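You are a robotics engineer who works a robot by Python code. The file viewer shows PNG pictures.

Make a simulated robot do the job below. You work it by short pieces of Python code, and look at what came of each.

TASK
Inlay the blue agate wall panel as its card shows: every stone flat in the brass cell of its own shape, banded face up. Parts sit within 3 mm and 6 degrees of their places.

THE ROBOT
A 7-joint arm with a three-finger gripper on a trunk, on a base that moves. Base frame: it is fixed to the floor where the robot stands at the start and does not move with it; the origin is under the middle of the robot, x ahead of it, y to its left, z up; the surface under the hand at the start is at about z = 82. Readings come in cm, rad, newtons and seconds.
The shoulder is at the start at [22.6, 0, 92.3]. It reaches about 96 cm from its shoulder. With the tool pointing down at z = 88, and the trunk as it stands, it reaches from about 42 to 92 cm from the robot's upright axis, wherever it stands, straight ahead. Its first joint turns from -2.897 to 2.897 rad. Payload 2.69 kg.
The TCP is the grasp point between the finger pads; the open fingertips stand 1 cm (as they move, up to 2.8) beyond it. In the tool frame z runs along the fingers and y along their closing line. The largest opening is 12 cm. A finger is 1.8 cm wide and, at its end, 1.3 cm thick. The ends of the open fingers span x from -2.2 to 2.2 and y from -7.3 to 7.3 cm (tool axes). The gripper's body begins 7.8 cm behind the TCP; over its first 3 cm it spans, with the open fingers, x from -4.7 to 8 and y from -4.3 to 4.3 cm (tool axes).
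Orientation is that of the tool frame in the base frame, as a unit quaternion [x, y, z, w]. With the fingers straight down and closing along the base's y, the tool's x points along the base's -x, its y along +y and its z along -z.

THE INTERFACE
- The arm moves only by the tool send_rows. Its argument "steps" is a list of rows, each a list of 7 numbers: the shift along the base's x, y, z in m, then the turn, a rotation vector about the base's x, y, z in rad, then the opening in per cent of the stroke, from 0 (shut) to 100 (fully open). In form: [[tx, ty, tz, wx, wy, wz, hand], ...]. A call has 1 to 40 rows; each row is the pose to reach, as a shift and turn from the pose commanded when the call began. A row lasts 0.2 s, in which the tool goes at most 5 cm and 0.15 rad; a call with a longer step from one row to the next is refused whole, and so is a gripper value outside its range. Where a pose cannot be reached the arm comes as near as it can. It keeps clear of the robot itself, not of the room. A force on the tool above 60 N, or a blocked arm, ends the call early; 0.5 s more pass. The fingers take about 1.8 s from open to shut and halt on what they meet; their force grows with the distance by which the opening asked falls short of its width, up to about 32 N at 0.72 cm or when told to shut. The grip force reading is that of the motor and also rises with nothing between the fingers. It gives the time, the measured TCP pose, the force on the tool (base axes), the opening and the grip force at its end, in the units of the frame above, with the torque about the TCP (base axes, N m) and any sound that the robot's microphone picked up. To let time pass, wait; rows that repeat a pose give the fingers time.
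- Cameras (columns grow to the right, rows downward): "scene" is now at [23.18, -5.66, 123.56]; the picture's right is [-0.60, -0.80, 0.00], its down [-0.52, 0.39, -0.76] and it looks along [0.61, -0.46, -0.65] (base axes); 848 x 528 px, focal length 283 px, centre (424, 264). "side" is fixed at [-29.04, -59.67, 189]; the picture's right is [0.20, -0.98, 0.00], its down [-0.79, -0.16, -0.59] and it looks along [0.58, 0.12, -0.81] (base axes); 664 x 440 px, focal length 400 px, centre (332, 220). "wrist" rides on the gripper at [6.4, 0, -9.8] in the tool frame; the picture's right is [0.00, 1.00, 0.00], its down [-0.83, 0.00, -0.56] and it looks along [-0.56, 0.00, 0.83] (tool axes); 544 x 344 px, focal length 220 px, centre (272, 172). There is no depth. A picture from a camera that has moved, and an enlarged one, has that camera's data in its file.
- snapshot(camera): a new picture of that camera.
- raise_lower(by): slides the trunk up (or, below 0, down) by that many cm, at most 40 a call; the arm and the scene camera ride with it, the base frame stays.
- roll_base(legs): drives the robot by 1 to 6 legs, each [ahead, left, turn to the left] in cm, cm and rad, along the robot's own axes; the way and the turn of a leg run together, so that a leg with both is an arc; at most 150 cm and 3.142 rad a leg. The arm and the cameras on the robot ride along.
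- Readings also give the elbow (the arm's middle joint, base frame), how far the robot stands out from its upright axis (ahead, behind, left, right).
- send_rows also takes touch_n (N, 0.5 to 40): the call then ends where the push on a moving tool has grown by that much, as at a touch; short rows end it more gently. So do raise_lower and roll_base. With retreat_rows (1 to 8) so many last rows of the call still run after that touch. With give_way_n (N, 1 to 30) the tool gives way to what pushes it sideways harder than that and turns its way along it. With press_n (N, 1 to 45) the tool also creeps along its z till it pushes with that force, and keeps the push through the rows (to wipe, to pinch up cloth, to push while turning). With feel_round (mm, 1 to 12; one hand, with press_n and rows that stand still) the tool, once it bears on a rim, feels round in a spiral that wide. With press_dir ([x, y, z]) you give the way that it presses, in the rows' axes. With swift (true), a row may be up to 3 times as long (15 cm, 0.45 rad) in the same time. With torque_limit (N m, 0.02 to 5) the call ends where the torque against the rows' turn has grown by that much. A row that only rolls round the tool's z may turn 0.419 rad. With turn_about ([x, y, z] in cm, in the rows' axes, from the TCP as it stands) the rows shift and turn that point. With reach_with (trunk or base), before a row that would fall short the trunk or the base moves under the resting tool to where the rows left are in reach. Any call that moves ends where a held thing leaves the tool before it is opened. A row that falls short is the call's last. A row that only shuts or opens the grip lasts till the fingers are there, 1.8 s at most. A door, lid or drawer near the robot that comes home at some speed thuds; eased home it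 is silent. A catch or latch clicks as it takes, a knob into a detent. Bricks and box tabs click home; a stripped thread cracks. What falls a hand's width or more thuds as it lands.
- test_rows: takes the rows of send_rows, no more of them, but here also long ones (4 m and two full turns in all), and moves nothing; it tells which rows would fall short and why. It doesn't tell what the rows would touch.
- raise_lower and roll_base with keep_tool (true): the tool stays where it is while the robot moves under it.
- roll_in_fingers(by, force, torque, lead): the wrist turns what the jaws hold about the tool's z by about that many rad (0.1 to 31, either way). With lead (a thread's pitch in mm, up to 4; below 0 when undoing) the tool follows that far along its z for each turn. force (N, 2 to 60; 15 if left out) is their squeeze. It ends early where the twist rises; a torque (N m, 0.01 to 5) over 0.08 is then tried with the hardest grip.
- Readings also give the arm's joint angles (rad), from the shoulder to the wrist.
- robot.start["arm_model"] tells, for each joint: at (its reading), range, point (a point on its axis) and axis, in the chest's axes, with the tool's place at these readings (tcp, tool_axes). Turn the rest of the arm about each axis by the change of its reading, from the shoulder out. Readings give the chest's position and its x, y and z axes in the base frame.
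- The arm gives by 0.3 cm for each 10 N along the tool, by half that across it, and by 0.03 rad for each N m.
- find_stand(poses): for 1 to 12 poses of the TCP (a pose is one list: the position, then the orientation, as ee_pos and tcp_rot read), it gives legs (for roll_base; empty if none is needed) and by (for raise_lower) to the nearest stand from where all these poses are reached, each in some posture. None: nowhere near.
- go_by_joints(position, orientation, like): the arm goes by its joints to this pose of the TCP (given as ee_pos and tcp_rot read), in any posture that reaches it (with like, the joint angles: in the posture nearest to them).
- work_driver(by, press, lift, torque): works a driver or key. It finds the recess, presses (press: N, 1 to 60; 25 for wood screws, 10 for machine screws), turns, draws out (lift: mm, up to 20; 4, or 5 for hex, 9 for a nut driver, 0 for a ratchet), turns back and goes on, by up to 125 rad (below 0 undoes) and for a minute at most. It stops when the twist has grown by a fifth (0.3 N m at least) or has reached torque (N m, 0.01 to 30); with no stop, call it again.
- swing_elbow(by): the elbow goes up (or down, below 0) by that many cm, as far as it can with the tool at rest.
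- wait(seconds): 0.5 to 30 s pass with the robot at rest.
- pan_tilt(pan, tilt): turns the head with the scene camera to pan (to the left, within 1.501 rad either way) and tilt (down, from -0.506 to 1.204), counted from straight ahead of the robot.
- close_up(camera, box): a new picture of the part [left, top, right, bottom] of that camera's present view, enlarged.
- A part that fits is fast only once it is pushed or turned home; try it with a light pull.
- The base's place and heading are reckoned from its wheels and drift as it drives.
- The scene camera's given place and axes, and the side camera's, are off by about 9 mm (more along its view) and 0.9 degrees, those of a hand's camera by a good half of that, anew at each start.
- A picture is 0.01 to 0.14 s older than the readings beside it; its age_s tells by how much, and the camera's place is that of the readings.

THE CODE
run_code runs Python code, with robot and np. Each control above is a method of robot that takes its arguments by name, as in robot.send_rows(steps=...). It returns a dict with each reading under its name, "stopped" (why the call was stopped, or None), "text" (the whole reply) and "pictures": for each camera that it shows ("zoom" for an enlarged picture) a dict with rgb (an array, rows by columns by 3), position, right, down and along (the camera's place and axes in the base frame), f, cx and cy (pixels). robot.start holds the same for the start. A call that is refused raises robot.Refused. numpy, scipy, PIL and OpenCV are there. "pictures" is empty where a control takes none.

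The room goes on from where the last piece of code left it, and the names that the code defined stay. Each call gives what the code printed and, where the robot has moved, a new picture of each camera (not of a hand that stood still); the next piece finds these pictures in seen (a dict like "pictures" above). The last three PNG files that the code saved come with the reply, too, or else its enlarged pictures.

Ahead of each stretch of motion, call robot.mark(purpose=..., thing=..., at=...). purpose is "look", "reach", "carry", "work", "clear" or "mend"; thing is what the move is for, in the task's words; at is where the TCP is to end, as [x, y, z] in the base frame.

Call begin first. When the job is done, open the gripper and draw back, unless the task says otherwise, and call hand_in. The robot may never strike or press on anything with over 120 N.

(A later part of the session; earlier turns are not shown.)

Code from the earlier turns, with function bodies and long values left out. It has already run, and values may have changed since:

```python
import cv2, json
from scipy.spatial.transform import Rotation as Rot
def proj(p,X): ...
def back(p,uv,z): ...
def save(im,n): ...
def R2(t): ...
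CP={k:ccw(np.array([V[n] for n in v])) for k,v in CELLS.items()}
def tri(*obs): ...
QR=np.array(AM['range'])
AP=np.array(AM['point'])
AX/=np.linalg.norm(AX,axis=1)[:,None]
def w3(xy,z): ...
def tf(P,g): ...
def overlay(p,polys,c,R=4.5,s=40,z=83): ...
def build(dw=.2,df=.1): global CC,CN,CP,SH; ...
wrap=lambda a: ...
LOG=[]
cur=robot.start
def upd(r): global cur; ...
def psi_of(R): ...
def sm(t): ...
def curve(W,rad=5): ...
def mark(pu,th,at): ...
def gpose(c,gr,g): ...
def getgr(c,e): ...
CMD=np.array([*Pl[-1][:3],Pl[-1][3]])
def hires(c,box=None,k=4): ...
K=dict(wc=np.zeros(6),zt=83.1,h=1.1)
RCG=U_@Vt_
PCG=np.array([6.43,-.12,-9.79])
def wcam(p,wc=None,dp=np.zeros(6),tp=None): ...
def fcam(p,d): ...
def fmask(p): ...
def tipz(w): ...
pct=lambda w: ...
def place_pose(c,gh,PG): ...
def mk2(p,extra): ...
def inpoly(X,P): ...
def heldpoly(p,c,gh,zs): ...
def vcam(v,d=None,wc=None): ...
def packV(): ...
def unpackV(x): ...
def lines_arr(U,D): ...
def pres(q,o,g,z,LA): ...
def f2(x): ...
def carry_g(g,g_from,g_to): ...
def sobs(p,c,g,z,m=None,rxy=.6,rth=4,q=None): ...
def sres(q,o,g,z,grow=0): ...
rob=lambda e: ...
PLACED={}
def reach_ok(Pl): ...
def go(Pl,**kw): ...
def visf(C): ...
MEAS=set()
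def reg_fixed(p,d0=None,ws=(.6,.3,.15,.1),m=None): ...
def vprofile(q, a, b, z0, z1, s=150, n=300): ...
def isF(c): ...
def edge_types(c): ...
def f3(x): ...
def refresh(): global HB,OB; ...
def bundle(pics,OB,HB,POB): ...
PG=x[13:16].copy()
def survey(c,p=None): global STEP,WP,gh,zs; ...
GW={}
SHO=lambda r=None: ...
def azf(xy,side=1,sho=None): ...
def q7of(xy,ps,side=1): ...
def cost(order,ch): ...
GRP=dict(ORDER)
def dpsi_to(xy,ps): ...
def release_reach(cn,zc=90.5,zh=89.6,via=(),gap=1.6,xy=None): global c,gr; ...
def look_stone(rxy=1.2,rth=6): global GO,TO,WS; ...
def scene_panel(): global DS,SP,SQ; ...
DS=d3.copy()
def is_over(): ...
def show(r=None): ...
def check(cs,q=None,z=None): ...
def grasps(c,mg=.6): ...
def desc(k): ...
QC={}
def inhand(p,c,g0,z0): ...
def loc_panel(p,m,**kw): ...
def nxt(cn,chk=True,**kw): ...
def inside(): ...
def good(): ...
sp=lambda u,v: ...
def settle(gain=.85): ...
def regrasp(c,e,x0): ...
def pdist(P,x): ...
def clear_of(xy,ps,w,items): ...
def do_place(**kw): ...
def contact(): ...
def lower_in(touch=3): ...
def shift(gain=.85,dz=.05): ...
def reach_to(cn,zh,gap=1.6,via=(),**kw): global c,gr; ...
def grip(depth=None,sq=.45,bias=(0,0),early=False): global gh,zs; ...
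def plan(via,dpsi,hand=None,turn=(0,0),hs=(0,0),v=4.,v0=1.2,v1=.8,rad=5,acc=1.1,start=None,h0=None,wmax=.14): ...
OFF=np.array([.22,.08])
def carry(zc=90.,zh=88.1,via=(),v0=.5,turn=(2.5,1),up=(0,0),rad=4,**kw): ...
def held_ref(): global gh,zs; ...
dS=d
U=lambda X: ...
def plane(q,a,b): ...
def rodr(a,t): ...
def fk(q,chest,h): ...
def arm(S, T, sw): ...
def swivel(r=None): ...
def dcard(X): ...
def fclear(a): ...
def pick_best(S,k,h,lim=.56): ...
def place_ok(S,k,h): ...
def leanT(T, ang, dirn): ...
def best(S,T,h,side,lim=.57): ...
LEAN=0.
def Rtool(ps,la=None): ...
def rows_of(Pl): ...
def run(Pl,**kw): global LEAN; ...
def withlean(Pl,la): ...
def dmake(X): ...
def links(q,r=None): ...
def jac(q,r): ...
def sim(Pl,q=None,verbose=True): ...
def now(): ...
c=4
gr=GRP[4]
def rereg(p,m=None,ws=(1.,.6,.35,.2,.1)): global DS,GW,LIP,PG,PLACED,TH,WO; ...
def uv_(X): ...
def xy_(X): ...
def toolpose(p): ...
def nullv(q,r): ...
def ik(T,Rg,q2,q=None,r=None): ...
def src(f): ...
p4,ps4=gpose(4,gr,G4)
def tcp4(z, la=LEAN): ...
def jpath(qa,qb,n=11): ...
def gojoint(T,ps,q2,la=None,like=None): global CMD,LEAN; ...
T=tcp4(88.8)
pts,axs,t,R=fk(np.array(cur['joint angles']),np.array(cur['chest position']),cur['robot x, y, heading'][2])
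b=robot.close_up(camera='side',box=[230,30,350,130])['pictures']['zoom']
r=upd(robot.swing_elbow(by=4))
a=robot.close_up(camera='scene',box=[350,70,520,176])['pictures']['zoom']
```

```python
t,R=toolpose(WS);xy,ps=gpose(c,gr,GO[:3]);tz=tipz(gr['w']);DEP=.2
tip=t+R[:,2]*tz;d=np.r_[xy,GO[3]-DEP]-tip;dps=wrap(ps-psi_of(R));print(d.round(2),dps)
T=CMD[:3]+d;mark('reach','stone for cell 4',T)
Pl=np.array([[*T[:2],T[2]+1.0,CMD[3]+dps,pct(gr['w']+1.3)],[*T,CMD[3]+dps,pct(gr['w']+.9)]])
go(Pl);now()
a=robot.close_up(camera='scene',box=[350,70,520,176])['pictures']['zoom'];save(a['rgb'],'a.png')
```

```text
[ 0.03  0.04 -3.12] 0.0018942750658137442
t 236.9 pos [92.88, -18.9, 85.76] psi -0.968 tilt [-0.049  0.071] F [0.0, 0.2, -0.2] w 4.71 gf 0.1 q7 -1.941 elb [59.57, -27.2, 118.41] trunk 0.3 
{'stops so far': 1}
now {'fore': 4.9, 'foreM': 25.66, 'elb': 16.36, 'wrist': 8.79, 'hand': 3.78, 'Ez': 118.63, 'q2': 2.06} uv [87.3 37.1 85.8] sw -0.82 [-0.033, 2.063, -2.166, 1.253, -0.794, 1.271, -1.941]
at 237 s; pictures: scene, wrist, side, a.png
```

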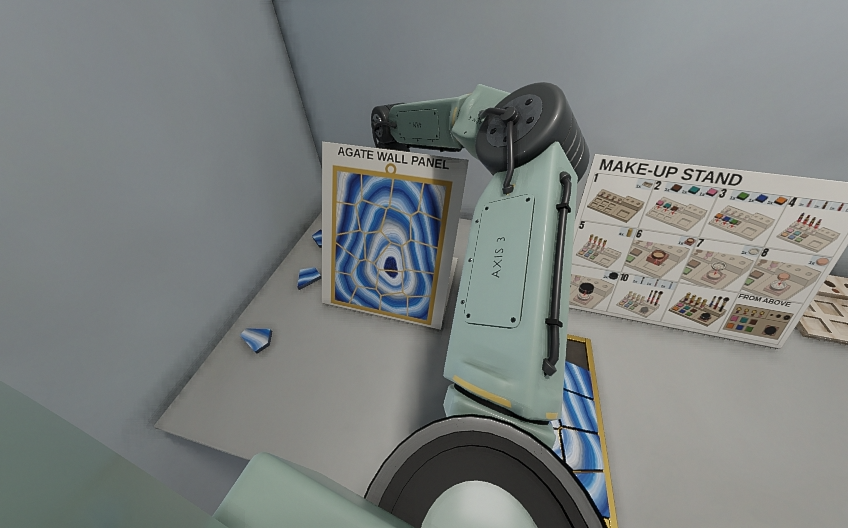

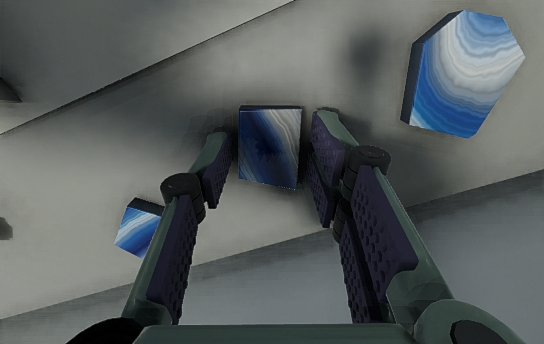

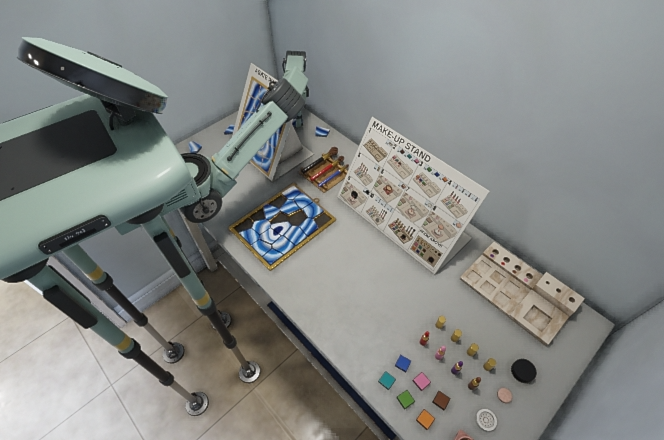

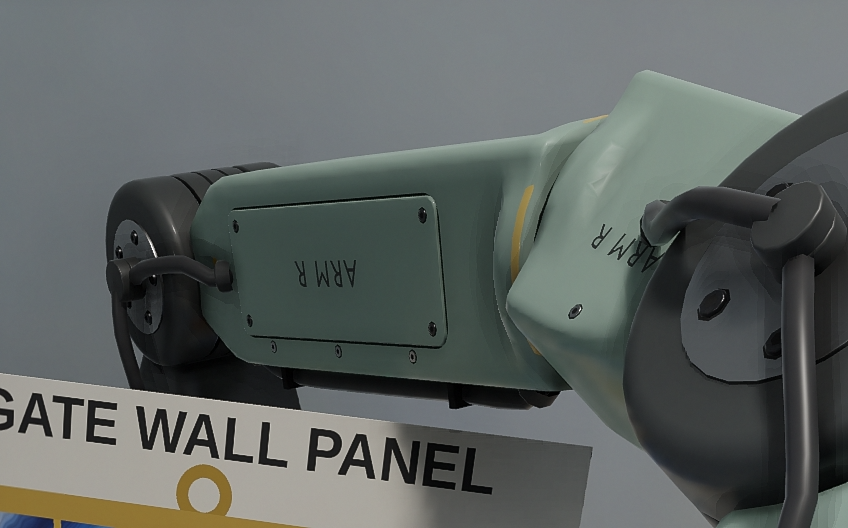

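```python
im=look_stone();t,R=toolpose(WS);xy,ps=gpose(c,gr,GO[:3]);tip=t+R[:,2]*tipz(gr['w']);print('tip-grasp',(tip-np.r_[xy,GO[3]]).round(2))
# stone pose in the upright hand frame about the TCP
HT=(np.zeros(3),Rtool(0.))
gh=np.r_[R2(-psi_of(R))@(GO[:2]-t[:2]),wrap(GO[2]-psi_of(R))];zs=GO[3]-t[2];print(gh,zs,psi_of(R),psi_of(Rtool(0.3)))
gh[1]=(-R2(-gr['ph'])@gr['o'])[1]
h=pct(gr['w']-.45);T=CMD[:3]+[0,0,5.5];mark('carry','stone for cell 4',T)
Pl=np.array([np.r_[CMD,h]]+[np.r_[CMD[:2],CMD[2]+dz,CMD[3],h] for dz in(.5,1.6,3.2,4.7,5.5)])
go(Pl);now();held_ref()
```

```text
stone 4 [ 92.874 -19.018   2.179  83.043] map [ 92.81 -19.11   2.18] sc 3.3 [-0.0, 0.0, -0.0, 0.0]
tip-grasp [ 0.21 -0.07 -0.09]
[-0.01794012 -0.05096305 -3.13727469] -2.6941367423459326 -0.9670974680943186 0.3
t 239.0 pos [92.43, -18.91, 91.02] psi -0.964 tilt [-0.049  0.071] F [0.1, -0.5, -1.6] w 3.8 gf 18.8 q7 -1.876 elb [58.88, -28.71, 117.57] trunk 0.3 
{'stops so far': 1}
now {'fore': 6.97, 'foreM': 24.45, 'elb': 16.93, 'wrist': 9.19, 'hand': 4.18, 'Ez': 117.77, 'q2': 2.02} uv [87.  36.9 91. ] sw -1.04 [0.038, 2.018, -1.913, 1.223, -0.949, 1.457, -1.876]
in hand [-0.037  0.073 -3.137 -2.755] was [-0.018  0.079 -3.137 -2.694] sc 3.3 [-0.0, -0.01, -0.0, -0.01]
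at 239 s; pictures: scene, wrist, side, 992_zoom.png, 993_zoom.png, 994_zoom.png
```

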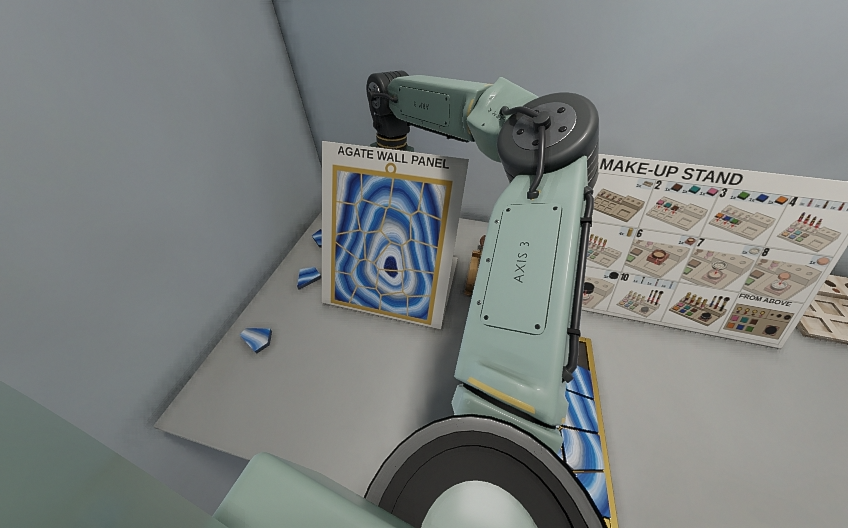

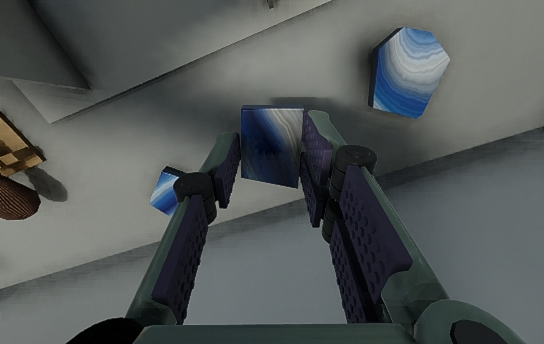

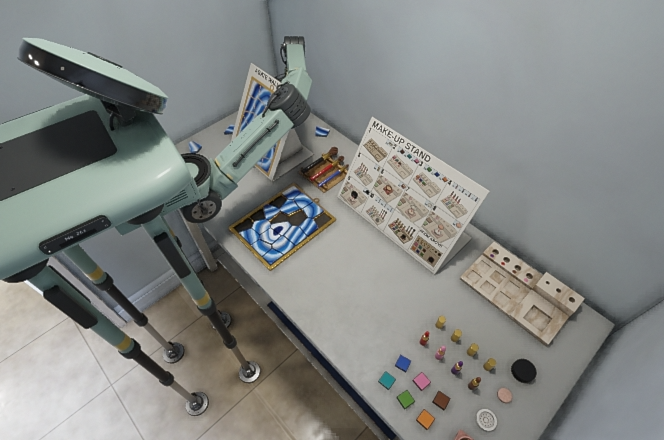

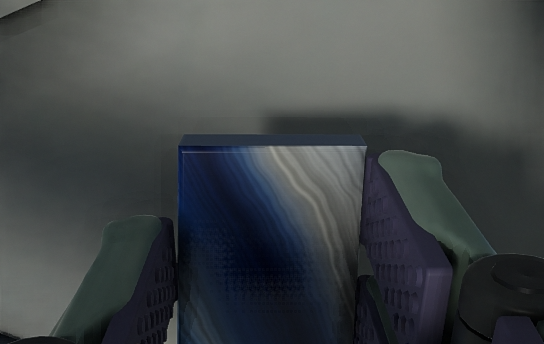

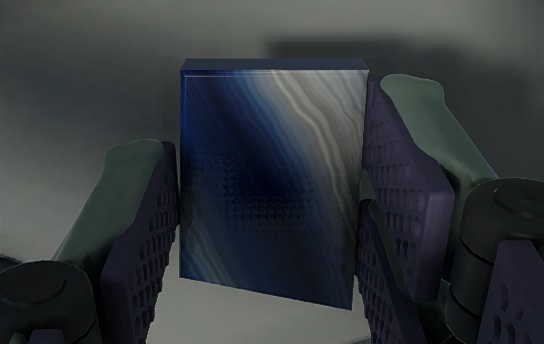

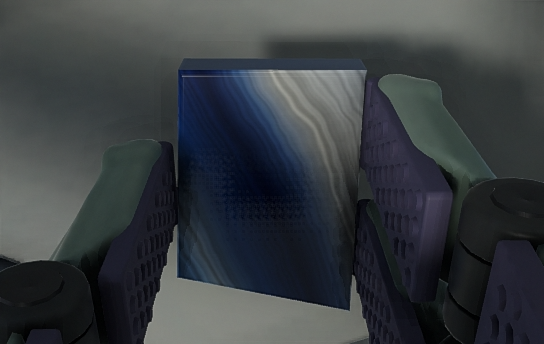

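```python
def survey(c,p=None):
    global gh,zs,WP,STEP
    WP=p=p or hires('wrist',None,3);gh,zs,oh=inhand(p,c,gh,zs)
    q,t,R,o=loc_panel(p,mk2(p,[heldpoly(p,c,gh,zs)]),use=[k for k in PLACED if k in MEAS])
    Xs=t+R@HT[1].T@np.r_[gh[:2],zs];dps=wrap(PG[2]-gh[2]-psi_of(R));xy=tf(CC[c],PG)
    d=xy-(t[:2]+R2(dps)@(Xs[:2]-t[:2]));STEP=dict(d=d,dps=dps,top=Xs[2],tip=t[2]-tipz(p['w'])-.9*abs(LEAN),q=q,R=R,t=t);print('step',d.round(3),round(dps,4),'stone top %.2f'%Xs[2])
    im=p['rgb'].copy()
    for u in o['uv']: cv2.circle(im,(int(u[0]),int(u[1])),2,(255,0,0),-1)
    for u in oh['uv']: cv2.circle(im,(int(u[0]),int(u[1])),1,(0,255,0),-1)
    cv2.polylines(im,[np.round(proj(q,w3(tf(CP[c],PG),K['zw']))*16-8).astype(np.int32)],True,(255,255,0),1,cv2.LINE_AA,4)
    save(im[170:680,500:1130],'a.png')
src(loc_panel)
X=lambda u,v,z:[*xy_(np.array([u,v])),z]
xy,ps=place_pose(c,gh,PG);xy=xy-OFF;dp=dpsi_to(xy,ps);print(U(np.r_[xy,0]),ps,dp)
via=[X(87.7,30,93.3),X(88.3,21,93.5),X(88.3,8.5,93.5),X(76,8.5,93),X(67,6,91.5),[*xy,90],[*xy,88.1]]
P_,s_=curve([CMD[:3]]+via,4);L=s_[-1];print(L)
Pl=plan(via,dp,turn=(L-22,1.),v0=1.,v1=.4,rad=4);print(len(Pl))
qq=np.array(cur['joint angles'])
for i in range(0,len(Pl),3):
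    qq=sim(Pl[i:i+3],qq,verbose=False);print(i,U(Pl[min(i+2,len(Pl)-1),:3]),{k:round(float(v),1) for k,v in links(qq).items()},qq.round(2))
if len(Pl)<=40: print(robot.test_rows(steps=rows_of(Pl))['text'])
```

```text
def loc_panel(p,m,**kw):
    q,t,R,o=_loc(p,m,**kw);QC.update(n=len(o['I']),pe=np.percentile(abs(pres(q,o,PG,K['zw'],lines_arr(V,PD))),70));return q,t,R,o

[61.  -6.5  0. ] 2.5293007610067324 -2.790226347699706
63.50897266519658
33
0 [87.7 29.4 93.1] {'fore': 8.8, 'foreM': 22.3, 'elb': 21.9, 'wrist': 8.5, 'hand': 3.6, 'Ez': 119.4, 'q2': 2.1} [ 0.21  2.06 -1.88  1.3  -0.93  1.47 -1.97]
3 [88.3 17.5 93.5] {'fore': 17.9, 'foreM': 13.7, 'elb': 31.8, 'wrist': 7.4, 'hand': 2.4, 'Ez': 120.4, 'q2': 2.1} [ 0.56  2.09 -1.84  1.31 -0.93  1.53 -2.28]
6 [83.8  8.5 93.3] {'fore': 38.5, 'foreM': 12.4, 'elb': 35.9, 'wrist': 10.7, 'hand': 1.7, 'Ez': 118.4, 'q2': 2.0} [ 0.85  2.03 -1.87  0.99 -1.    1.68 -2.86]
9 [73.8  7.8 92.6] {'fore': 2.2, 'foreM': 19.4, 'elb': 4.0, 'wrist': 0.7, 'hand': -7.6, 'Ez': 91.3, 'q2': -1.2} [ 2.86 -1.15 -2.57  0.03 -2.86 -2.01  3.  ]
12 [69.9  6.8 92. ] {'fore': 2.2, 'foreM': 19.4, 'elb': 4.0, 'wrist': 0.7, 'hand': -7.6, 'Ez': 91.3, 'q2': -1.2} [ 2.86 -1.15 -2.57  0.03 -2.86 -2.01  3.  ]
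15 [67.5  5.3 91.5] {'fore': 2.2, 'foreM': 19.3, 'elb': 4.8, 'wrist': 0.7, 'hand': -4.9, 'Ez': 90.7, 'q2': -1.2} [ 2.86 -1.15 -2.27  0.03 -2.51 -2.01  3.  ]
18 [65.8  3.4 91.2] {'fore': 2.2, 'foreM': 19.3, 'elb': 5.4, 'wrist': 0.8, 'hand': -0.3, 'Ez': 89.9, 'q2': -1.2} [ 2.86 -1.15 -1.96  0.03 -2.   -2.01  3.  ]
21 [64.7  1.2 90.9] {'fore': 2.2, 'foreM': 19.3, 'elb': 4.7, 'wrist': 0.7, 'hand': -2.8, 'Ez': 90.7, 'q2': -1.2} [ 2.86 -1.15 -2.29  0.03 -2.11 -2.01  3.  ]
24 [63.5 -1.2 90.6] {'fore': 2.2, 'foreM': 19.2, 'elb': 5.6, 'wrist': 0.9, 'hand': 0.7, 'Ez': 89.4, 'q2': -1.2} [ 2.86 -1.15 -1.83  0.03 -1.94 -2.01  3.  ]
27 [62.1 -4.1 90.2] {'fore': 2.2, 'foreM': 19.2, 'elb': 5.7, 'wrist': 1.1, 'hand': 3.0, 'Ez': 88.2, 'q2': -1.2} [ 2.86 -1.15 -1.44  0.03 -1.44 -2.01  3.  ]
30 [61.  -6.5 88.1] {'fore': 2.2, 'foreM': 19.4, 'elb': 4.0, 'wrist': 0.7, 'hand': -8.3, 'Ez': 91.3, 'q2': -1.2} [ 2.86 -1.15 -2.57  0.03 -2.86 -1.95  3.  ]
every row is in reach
at 239 s; pictures: scene, wrist, side
```

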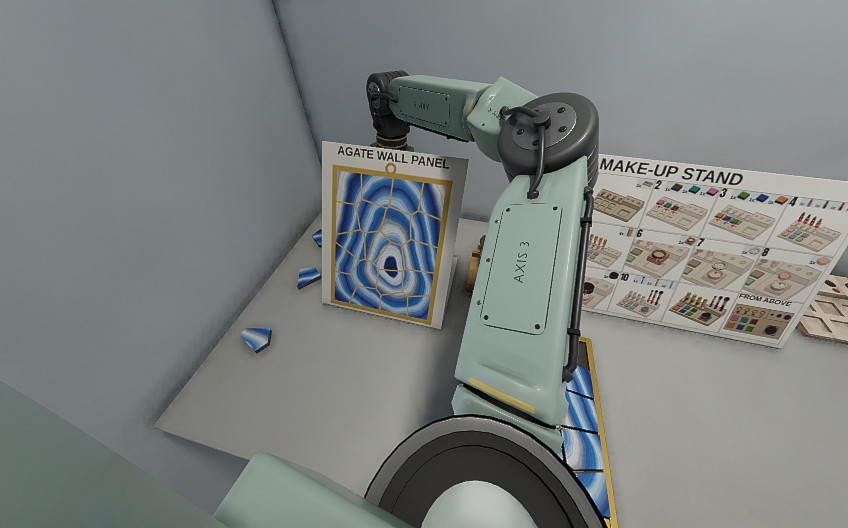

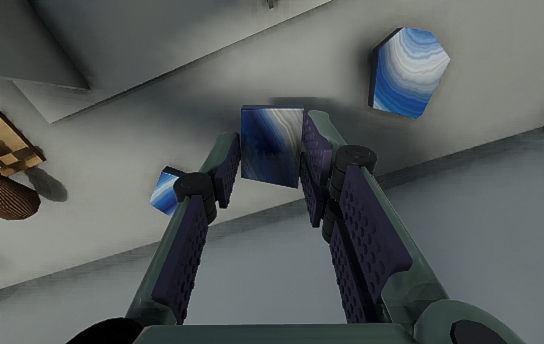

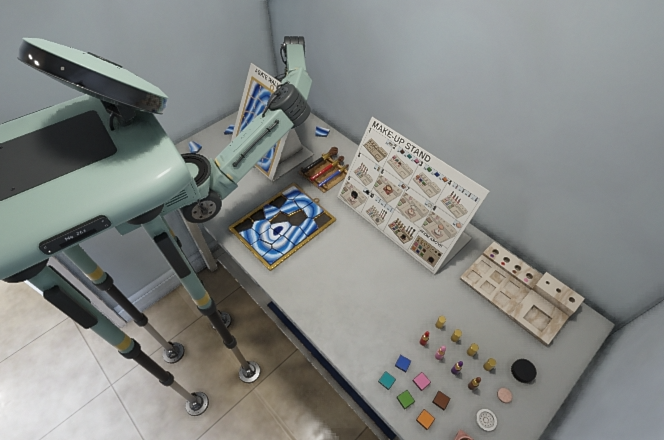

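```python
def sim2(Pl,every=3,r=None,q=None,off=None):
    r=r or cur
    if q is None:
        q=np.array(r['joint angles']);_,t0,_=jac(q,r);off=t0-CMD[:3]
    off=np.zeros(3) if off is None else off;out=[]
    for i,w in enumerate(Pl):
        Rg=Rtool(w[3],w[5] if len(w)>5 else None)
        for it in range(8):
            J,t,R=jac(q,r);e=np.r_[(w[:3]+off-t)/100,Rot.from_matrix(Rg@R.T).as_rotvec()]
            q=np.clip(q+J.T@np.linalg.solve(J@J.T+1e-5*np.eye(6),e)*(.35 if it<5 else 1),QR[:,0],QR[:,1])
        if q[1]>2.005: q=ik(w[:3]+off,Rg,2.005+(q[1]-2.005)*.6,q,r)
        out.append(links(q,r))
        if every and (i%every==every-1 or i==len(Pl)-1): print(i,U(w[:3]),{k:round(float(v),1) for k,v in out[-1].items() if k!='q2'},q.round(2))
    print('min',{k:round(float(min(o[k] for o in out)),1) for k in out[0] if k!='q2'})
    return q
via=[X(87.2,30,93.3),X(87.2,21,93.5),X(87.2,8.5,93.5),X(76,8.5,93),X(67,6,91.5),[*xy,90],[*xy,88.1]]
Pl=plan(via,dp,turn=(curve([CMD[:3]]+via,4)[1][-1]-21,1.),v0=1.,v1=.4,rad=4);print(len(Pl))
sim2(Pl,2);print(robot.test_rows(steps=rows_of(Pl))['text'])
```

```text
33
1 [87.2 33.  92.4] {'fore': 7.7, 'foreM': 22.9, 'elb': 19.5, 'wrist': 9.1, 'hand': 4.1, 'Ez': 118.2} [ 0.14  2.03 -1.85  1.28 -0.97  1.48 -1.9 ]
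3 [87.2 25.4 93.4] {'fore': 9.3, 'foreM': 19.9, 'elb': 24.7, 'wrist': 9.1, 'hand': 3.7, 'Ez': 118.5} [ 0.33  2.03 -1.78  1.37 -1.    1.51 -1.97]
5 [87.2 17.4 93.5] {'fore': 12.3, 'foreM': 16.1, 'elb': 29.1, 'wrist': 9.1, 'hand': 3.6, 'Ez': 118.3} [ 0.5   2.02 -1.73  1.42 -1.03  1.53 -2.07]
7 [86.3  9.6 93.5] {'fore': 16.4, 'foreM': 12.3, 'elb': 31.7, 'wrist': 9.9, 'hand': 4.9, 'Ez': 118.2} [ 0.66  2.01 -1.71  1.46 -1.05  1.54 -2.19]
9 [78.7  8.5 93.1] {'fore': 13.5, 'foreM': 14.3, 'elb': 36.9, 'wrist': 13.5, 'hand': 4.3, 'Ez': 119.2} [ 0.88  2.03 -1.6   1.77 -1.05  1.49 -2.08]
11 [72.8  7.6 92.5] {'fore': 13.5, 'foreM': 17.2, 'elb': 40.7, 'wrist': 13.5, 'hand': 5.9, 'Ez': 119.2} [ 1.03  2.03 -1.52  1.98 -1.05  1.47 -2.  ]
13 [70.2  6.9 92. ] {'fore': 15.1, 'foreM': 18.7, 'elb': 43.3, 'wrist': 15.1, 'hand': 6.3, 'Ez': 119.5} [ 1.13  2.03 -1.49  2.08 -1.04  1.43 -1.72]
15 [68.4  6.  91.7] {'fore': 16.9, 'foreM': 19.9, 'elb': 45.5, 'wrist': 16.9, 'hand': 7.3, 'Ez': 119.7} [ 1.21  2.03 -1.47  2.14 -1.04  1.39 -1.46]
17 [67.   4.9 91.5] {'fore': 18.8, 'foreM': 21.0, 'elb': 47.6, 'wrist': 18.8, 'hand': 7.6, 'Ez': 119.8} [ 1.29  2.04 -1.45  2.19 -1.04  1.36 -1.2 ]
19 [66.   3.6 91.2] {'fore': 20.7, 'foreM': 22.0, 'elb': 49.6, 'wrist': 20.7, 'hand': 7.8, 'Ez': 119.8} [ 1.36  2.04 -1.44  2.23 -1.05  1.34 -0.95]
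21 [65.2  2.2 91. ] {'fore': 22.4, 'foreM': 22.9, 'elb': 51.4, 'wrist': 22.4, 'hand': 9.1, 'Ez': 119.9} [ 1.42  2.04 -1.43  2.26 -1.07  1.31 -0.71]
23 [64.5  0.8 90.9] {'fore': 24.0, 'foreM': 23.8, 'elb': 53.0, 'wrist': 23.8, 'hand': 10.6, 'Ez': 119.9} [ 1.48  2.04 -1.43  2.28 -1.08  1.3  -0.46]
25 [63.8 -0.7 90.7] {'fore': 25.5, 'foreM': 24.7, 'elb': 54.6, 'wrist': 24.7, 'hand': 10.7, 'Ez': 119.9} [ 1.54  2.04 -1.42  2.3  -1.11  1.28 -0.21]
27 [63.  -2.3 90.5] {'fore': 26.9, 'foreM': 25.6, 'elb': 56.1, 'wrist': 25.6, 'hand': 10.6, 'Ez': 120.0} [ 1.59  2.04 -1.42  2.31 -1.13  1.28  0.03]
29 [62.1 -4.2 90.2] {'fore': 28.5, 'foreM': 26.4, 'elb': 57.6, 'wrist': 26.4, 'hand': 10.6, 'Ez': 119.9} [ 1.65  2.04 -1.43  2.33 -1.15  1.27  0.27]
31 [61.  -6.4 88.9] {'fore': 30.1, 'foreM': 26.7, 'elb': 58.9, 'wrist': 26.7, 'hand': 11.0, 'Ez': 119.5} [ 1.7   2.03 -1.46  2.34 -1.2   1.26  0.48]
32 [61.  -6.5 88.1] {'fore': 30.0, 'foreM': 26.3, 'elb': 58.5, 'wrist': 26.3, 'hand': 10.6, 'Ez': 119.0} [ 1.69  2.01 -1.48  2.34 -1.23  1.25  0.49]
min {'fore': 7.2, 'foreM': 12.3, 'elb': 17.8, 'wrist': 9.1, 'hand': 3.6, 'Ez': 117.9}
every row is in reach
at 239 s; pictures: scene, wrist, side
```

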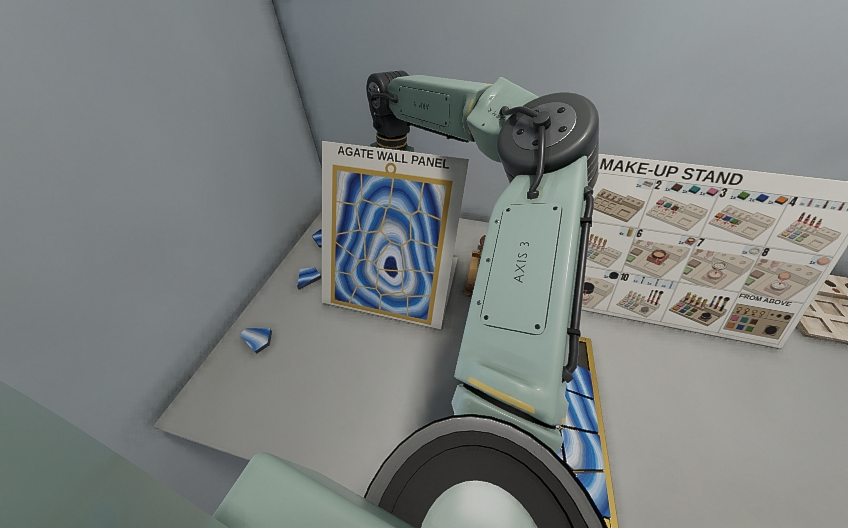

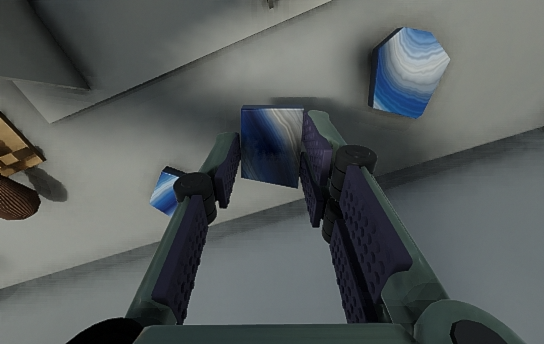

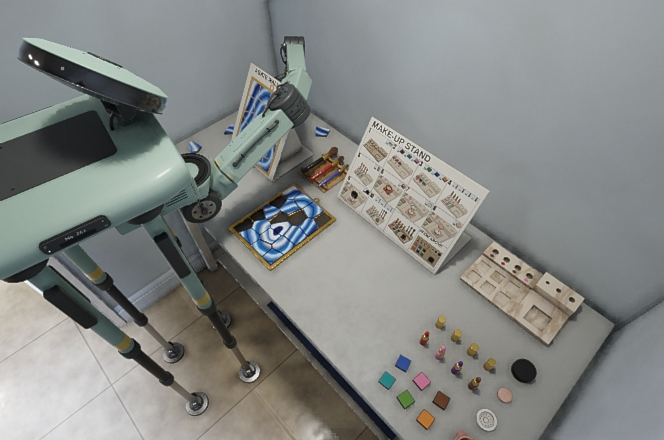

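```python
p=hires('wrist',[340,0,522,172],3);q=wcam(p);o=sobs(p,7,GW[7],K['zt'],fmask(p),1.5,8)
print('7',o['g'].round(3),GW[7].round(3),o['sc'],o['per'],o['grow'])
save(overlay(q,[(tf(SH[7],o['g']),(255,0,0))],o['g'],5.5,40,K['zt']),'b.png')
if o['sc']>2.5: GW[7]=o['g'].copy()
mark('carry','stone for cell 4',[*xy,88.1]);go(Pl);now()
survey(c);print('dev',(STEP['t'][:2]-CMD[:2]).round(2),QC,good())
```

```text
7 [98.906 -9.882  5.325] [98.964 -9.706  5.332] 3.8765497642381384 [0.0, 0.0, -0.0, 0.0, 0.0, -0.02, -0.0] -0.018015190344586006
t 246.1 pos [46.38, -39.92, 88.19] psi 2.528 tilt [ 0.066 -0.048] F [0.5, -0.3, -1.5] w 3.8 gf 18.5 q7 0.541 elb [9.38, -32.42, 114.07] trunk 0.3 
{'stops so far': 1}
now {'fore': 29.92, 'foreM': 26.26, 'elb': 55.81, 'wrist': 26.26, 'hand': 10.56, 'Ez': 113.91, 'q2': 1.85} uv [60.8 -6.5 88.2] sw -1.36 [1.677, 1.854, -1.424, 2.347, -1.309, 1.405, 0.541]
in hand [-0.05   0.078 -3.14  -2.696] was [-0.037  0.073 -3.137 -2.755] sc 2.6 [0.0, 0.0, 0.0, 0.01]
panel n 236 res [0.004 0.03 ] dp [ 0.056  0.03   0.038  0.     0.003 -0.   ] tool [ 46.42 -40.01  88.2 ] tilt [ 0.0648 -0.0482]
step [0.302 0.145] 0.004 stone top 85.50
dev [-0.08 -0.06] {'sc': np.float64(2.582509827479217), 'e': np.float64(0.01068349172239478), 'dz': np.float64(0.058644840753791616), 'n': 236, 'pe': np.float64(0.007637783890915108)} True
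at 246 s; pictures: scene, wrist, side, b.png, a.png
```

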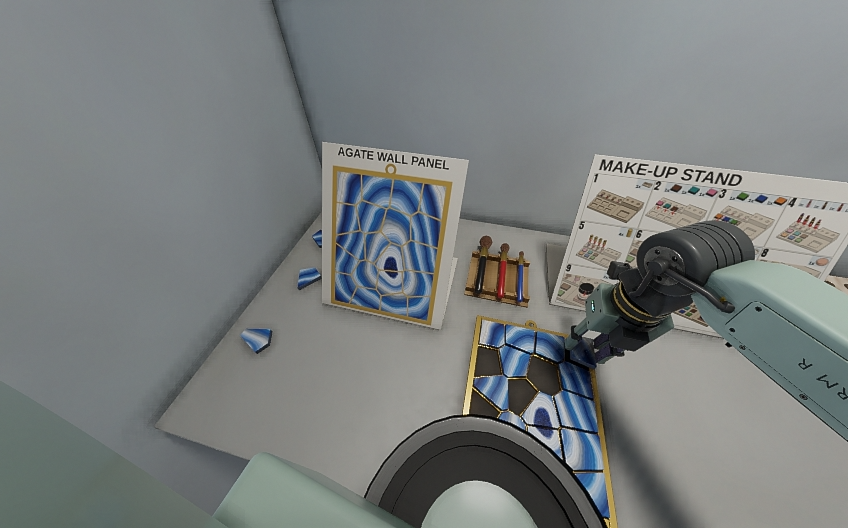

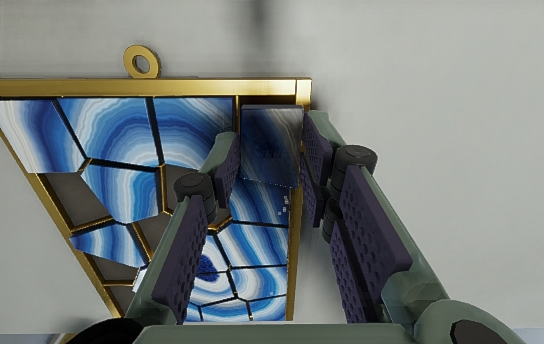

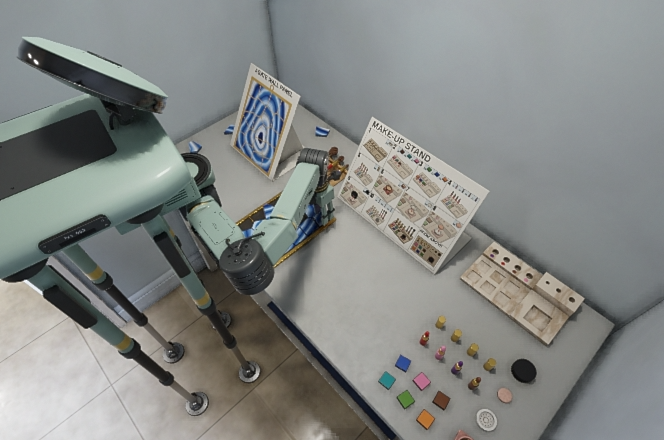

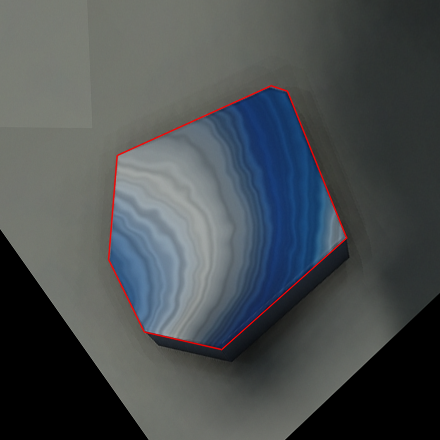

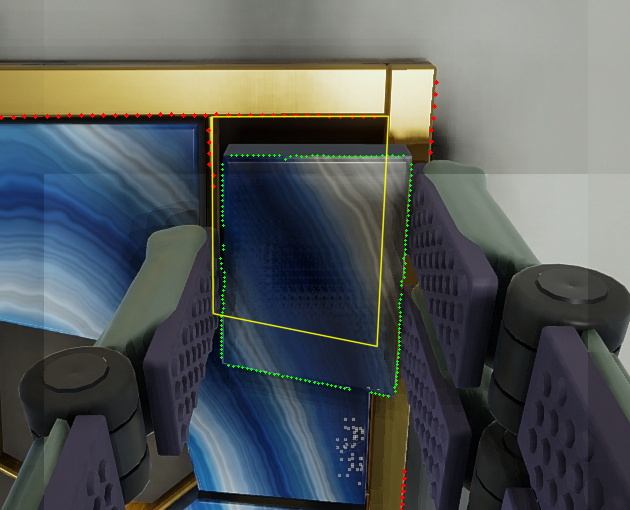

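```python
TIPO=1.08;lower_in();TIPO=.87;survey(c);print('dev',(STEP['t'][:2]-CMD[:2]).round(2),STEP['tip'],QC)
```

```text
over True entry 86.75 end 86.81
t 247.6 pos [46.83, -39.83, 86.88] psi 2.530 tilt [ 0.067 -0.046] F [0.7, 0.0, -0.6] w 3.8 gf 18.1 q7 0.557 elb [9.91, -32.77, 113.58] trunk 0.3 
{'stops so far': 1}
in hand [-0.054  0.079 -3.139 -2.693] was [-0.05   0.078 -3.14  -2.696] sc 2.9 [-0.0, 0.0, -0.0, 0.0]
panel n 176 res [0.003 0.04 ] dp [-0.142  0.042  0.003 -0.     0.002 -0.001] tool [ 46.68 -39.85  86.89] tilt [ 0.0658 -0.0476]
step [ 0.04  -0.015] 0.0022 stone top 84.19
dev [-0.12 -0.04] 84.01297693385901 {'sc': np.float64(2.940456941888876), 'e': np.float64(0.011169637815393181), 'dz': np.float64(0.0026674954793506345), 'n': 176, 'pe': np.float64(0.006335585426780885)}
at 248 s; pictures: scene, wrist, side, a.png
```

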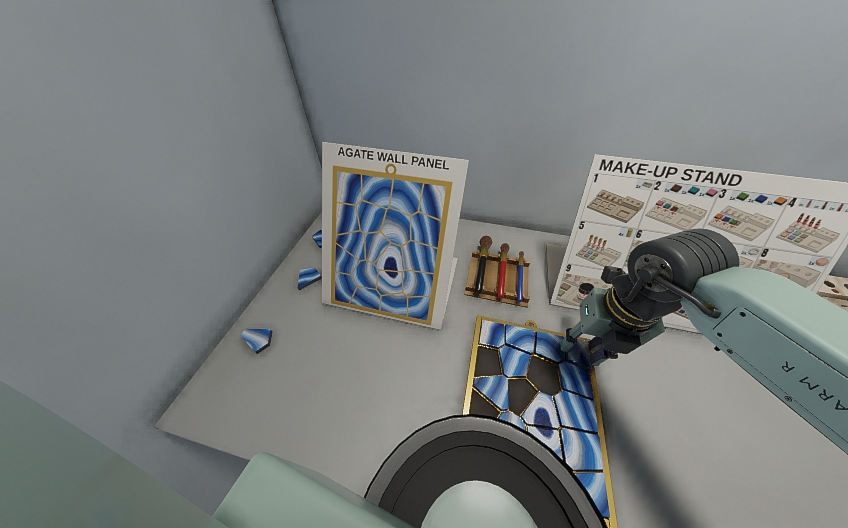

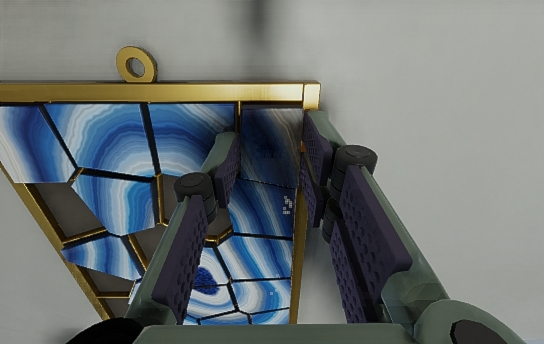

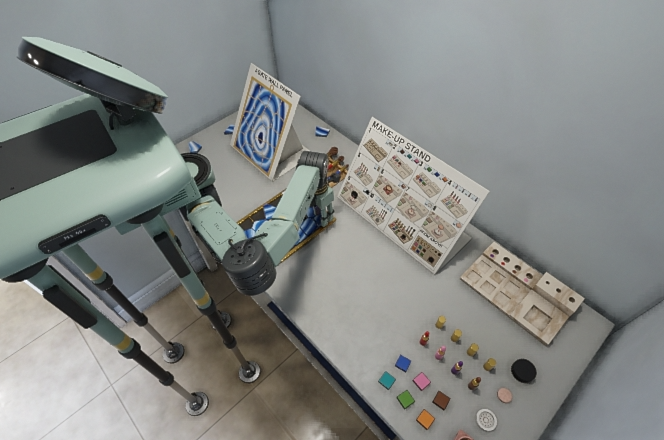

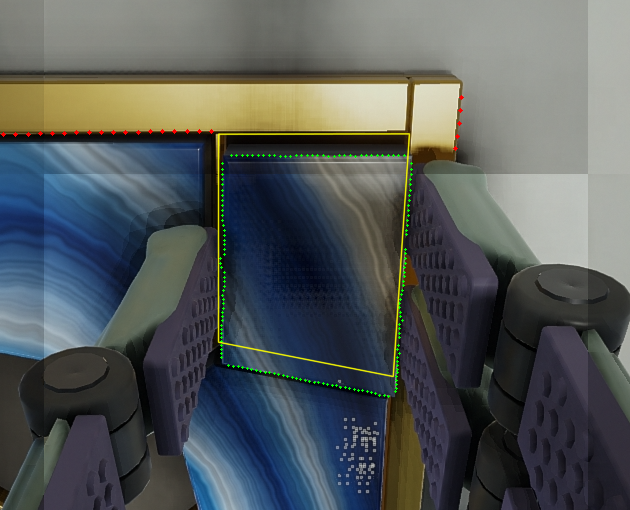

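```python
GRP[5]=getgr(5,3);g5=GRP[5];print(g5);p5,ps5=gpose(5,g5,GW[5]);print(U(np.r_[p5,0]),ps5)
st=CMD.copy();st[2]-=.16;h0=pct(cur['grip_width']+.6)
via=[[*st[:2],90.5],X(67,6.5,92),X(76,8.5,93),X(87.5,8.5,93),X(*(U(np.r_[p5,0])[:2]-[.8,7]),92),[*p5,90.6],[*p5,89.4]]
P_,s_=curve([st[:3]]+via,4);L=s_[-1];s80=s_[np.argmax(uv_(P_)[:,0]>78)]
dp=wrap(ps5-st[3]);P1=plan(via,dp,hand=pct(g5['w']+1.6),turn=(s80,5),hs=(2,2),v0=.5,h0=h0,rad=4,start=st)
la=LEAN*(1-sm(np.clip((np.arange(len(P1))-2)/6,0,1)));P1=np.c_[P1,la];print(len(P1),dp)
qe=sim2(P1,2);print(robot.test_rows(steps=rows_of(P1))['text'])
for q2 in(1.3,1.4,1.5,1.6,1.7,1.8,1.9,2.0):
    qq=ik(np.r_[p5,85.7],Rtool(ps5,0.),q2,qe);print(q2,{k:round(float(v),1) for k,v in links(qq).items()},qq.round(2))
```

```text
{'e': 3, 'ph': np.float64(0.0), 'o': array([ 0.4       , -0.19833887]), 'w': np.float64(4.19229209273107), 'al': np.float64(13.55583369128229), 'cost': np.float64(1.1051928404063134), 'x0': np.float64(0.40000000000000147), 'kx': np.float64(-0.49999999999999867), 'ov': np.float64(1.8418584345557805), 'sup': np.float64(1.3), 'cov': [6]}
[90.7 25.3  0. ] -1.7324472726150644
26 2.017401672527936
1 [61.3 -5.7 89.4] {'fore': 29.5, 'foreM': 26.7, 'elb': 55.7, 'wrist': 26.7, 'hand': 11.0, 'Ez': 114.6} [ 1.66  1.87 -1.39  2.34 -1.27  1.42  0.55]
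3 [64.   0.1 91.2] {'fore': 23.9, 'foreM': 25.2, 'elb': 51.7, 'wrist': 23.9, 'hand': 9.5, 'Ez': 117.0} [ 1.49  1.94 -1.36  2.33 -1.21  1.41  0.72]
5 [68.4  6.4 92.1] {'fore': 16.5, 'foreM': 22.7, 'elb': 45.4, 'wrist': 16.5, 'hand': 8.3, 'Ez': 119.0} [ 1.23  2.   -1.4   2.22 -1.16  1.41  0.86]
7 [75.8  8.3 92.9] {'fore': 12.4, 'foreM': 17.5, 'elb': 39.0, 'wrist': 12.4, 'hand': 6.1, 'Ez': 118.7} [ 0.99  2.   -1.5   1.96 -1.15  1.46  0.81]
9 [80.7  8.5 93. ] {'fore': 12.9, 'foreM': 14.7, 'elb': 35.1, 'wrist': 12.9, 'hand': 6.8, 'Ez': 117.2} [ 0.86  1.96 -1.55  1.78 -1.18  1.52  0.59]
11 [83.7  8.5 93. ] {'fore': 14.1, 'foreM': 13.1, 'elb': 32.5, 'wrist': 13.6, 'hand': 4.7, 'Ez': 115.8} [ 0.79  1.92 -1.55  1.66 -1.22  1.56  0.28]
13 [86.1  9.1 92.9] {'fore': 15.0, 'foreM': 12.2, 'elb': 30.2, 'wrist': 12.0, 'hand': 3.9, 'Ez': 114.6} [ 0.72  1.89 -1.55  1.56 -1.25  1.59 -0.02]
15 [87.8 10.7 92.8] {'fore': 14.8, 'foreM': 12.0, 'elb': 28.2, 'wrist': 10.4, 'hand': 3.8, 'Ez': 113.8} [ 0.65  1.86 -1.55  1.5  -1.28  1.61 -0.29]
17 [88.6 12.9 92.6] {'fore': 13.7, 'foreM': 12.5, 'elb': 26.7, 'wrist': 9.6, 'hand': 4.0, 'Ez': 113.1} [ 0.6   1.84 -1.54  1.46 -1.3   1.63 -0.54]
19 [89.2 15.3 92.3] {'fore': 12.4, 'foreM': 13.1, 'elb': 25.3, 'wrist': 9.0, 'hand': 4.5, 'Ez': 112.5} [ 0.54  1.82 -1.53  1.44 -1.32  1.64 -0.78]
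21 [89.7 18.1 91.9] {'fore': 10.9, 'foreM': 13.8, 'elb': 23.8, 'wrist': 8.4, 'hand': 3.1, 'Ez': 111.9} [ 0.47  1.81 -1.53  1.41 -1.34  1.65 -1.02]
23 [90.4 22.5 91.1] {'fore': 8.6, 'foreM': 14.9, 'elb': 21.9, 'wrist': 7.8, 'hand': 1.9, 'Ez': 111.2} [ 0.37  1.79 -1.54  1.35 -1.36  1.65 -1.17]
25 [90.7 25.3 89.4] {'fore': 7.0, 'foreM': 15.1, 'elb': 20.7, 'wrist': 7.5, 'hand': 1.6, 'Ez': 110.4} [ 0.31  1.77 -1.56  1.33 -1.38  1.62 -1.14]
min {'fore': 7.0, 'foreM': 12.0, 'elb': 20.7, 'wrist': 7.5, 'hand': 1.6, 'Ez': 110.4}
every row is in reach
1.3 {'fore': 8.6, 'foreM': 9.8, 'elb': 13.3, 'wrist': 7.5, 'hand': 1.6, 'Ez': 95.4, 'q2': 1.3} [ 0.21  1.3  -1.04  1.36 -1.98  2.   -1.19]
1.4 {'fore': 8.4, 'foreM': 10.4, 'elb': 14.3, 'wrist': 7.5, 'hand': 1.6, 'Ez': 98.5, 'q2': 1.4} [ 0.26  1.4  -1.19  1.36 -1.83  1.9  -1.15]
1.5 {'fore': 8.0, 'foreM': 11.3, 'elb': 15.7, 'wrist': 7.5, 'hand': 1.6, 'Ez': 101.7, 'q2': 1.5} [ 0.29  1.5  -1.32  1.36 -1.7   1.79 -1.12]
1.6 {'fore': 7.5, 'foreM': 12.4, 'elb': 17.4, 'wrist': 7.5, 'hand': 1.6, 'Ez': 104.8, 'q2': 1.6} [ 0.31  1.6  -1.45  1.36 -1.57  1.69 -1.12]
1.7 {'fore': 7.0, 'foreM': 13.6, 'elb': 19.2, 'wrist': 7.5, 'hand': 1.6, 'Ez': 108.0, 'q2': 1.7} [ 0.32  1.7  -1.58  1.36 -1.44  1.59 -1.12]
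1.8 {'fore': 6.6, 'foreM': 15.0, 'elb': 21.2, 'wrist': 7.5, 'hand': 1.6, 'Ez': 111.1, 'q2': 1.8} [ 0.31  1.8  -1.7   1.36 -1.32  1.49 -1.14]
1.9 {'fore': 6.3, 'foreM': 16.5, 'elb': 21.9, 'wrist': 7.5, 'hand': 1.6, 'Ez': 114.1, 'q2': 1.9} [ 0.29  1.9  -1.83  1.36 -1.19  1.4  -1.18]
2.0 {'fore': 6.1, 'foreM': 18.2, 'elb': 21.9, 'wrist': 7.5, 'hand': 1.6, 'Ez': 117.1, 'q2': 2.0} [ 0.25  2.   -1.98  1.36 -1.04  1.3  -1.22]
at 248 s; pictures: scene, wrist, side
```

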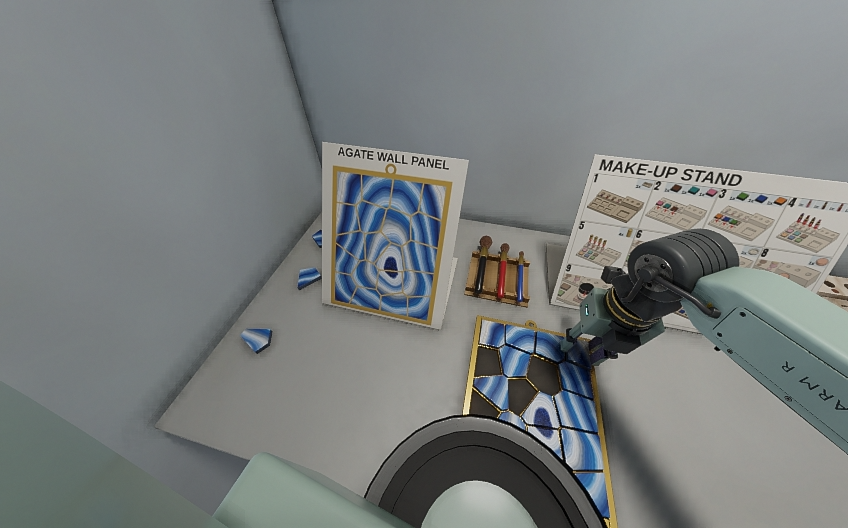

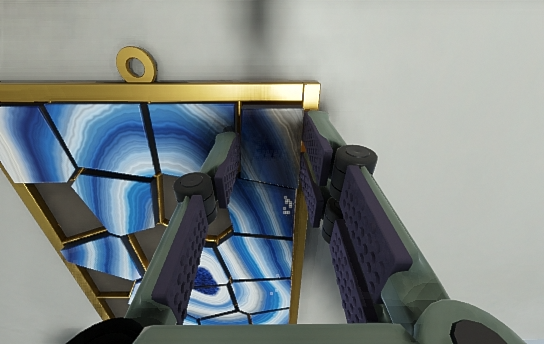

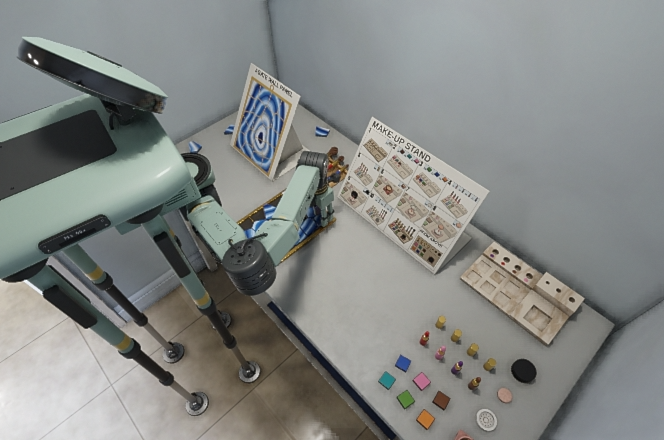

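```python
def wray(t,R,px):
    wc=K['wc'];Rc=RCG@Rot.from_rotvec(wc[3:]).as_matrix().T@R.T;C=t+R@(PCG+wc[:3])
    d=Rc[0]*(px[0]-272)/220+Rc[1]*(px[1]-172)/220+Rc[2];return C+d*(81.95-C[2])/d[2]
for t_,pxs in(((88.99,-25.78,93.35),[(310,178),(0,275),(544,97),(230,202)]),((92.88,-18.9,85.76),[(0,320),(290,243),(544,170)])):
    for px in pxs: print(U(wray(np.array(t_),Rtool(-.968,.085),px)))
```

```text
[96.1 30.9 82. ]
[ 95.6 -15.5  82. ]
[95.6 53.9 82. ]
[95.9 21.1 82. ]
[95.8  2.3 82. ]
[96.4 35.4 82. ]
[96.2 54.7 82. ]
at 248 s; pictures: none, as the robot has not moved
```

```python
a=robot.close_up(camera='side',box=[520,250,664,400])['pictures']['zoom'];save(a['rgb'],'a.png')
b=robot.close_up(camera='scene',box=[240,0,420,260])['pictures']['zoom'];save(b['rgb'],'b.png')
h=robot.close_up(camera='scene',box=[540,240,700,380])['pictures']['zoom'];save(h['rgb'],'c.png')
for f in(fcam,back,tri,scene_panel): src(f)
print(DS,dS)
```

```text
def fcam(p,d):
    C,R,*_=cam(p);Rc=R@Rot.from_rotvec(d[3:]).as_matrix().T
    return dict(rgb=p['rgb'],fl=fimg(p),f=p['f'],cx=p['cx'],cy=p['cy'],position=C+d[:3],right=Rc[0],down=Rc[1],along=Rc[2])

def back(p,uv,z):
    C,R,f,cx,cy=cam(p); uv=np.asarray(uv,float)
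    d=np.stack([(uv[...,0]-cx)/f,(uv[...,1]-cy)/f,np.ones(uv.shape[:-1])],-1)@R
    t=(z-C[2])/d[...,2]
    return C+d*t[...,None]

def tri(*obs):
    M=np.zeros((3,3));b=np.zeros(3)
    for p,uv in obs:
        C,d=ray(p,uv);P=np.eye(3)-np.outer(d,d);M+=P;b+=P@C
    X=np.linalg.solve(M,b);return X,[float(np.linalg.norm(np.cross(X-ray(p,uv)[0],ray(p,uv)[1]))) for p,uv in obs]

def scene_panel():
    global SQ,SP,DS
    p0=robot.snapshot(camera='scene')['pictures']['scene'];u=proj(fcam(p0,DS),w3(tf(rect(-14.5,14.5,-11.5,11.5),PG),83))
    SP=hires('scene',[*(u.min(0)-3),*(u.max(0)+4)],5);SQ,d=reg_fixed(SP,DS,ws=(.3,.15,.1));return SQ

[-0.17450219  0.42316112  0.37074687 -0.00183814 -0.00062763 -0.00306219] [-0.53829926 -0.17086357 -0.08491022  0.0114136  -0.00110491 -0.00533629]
at 248 s; pictures: a.png, b.png, c.png
```

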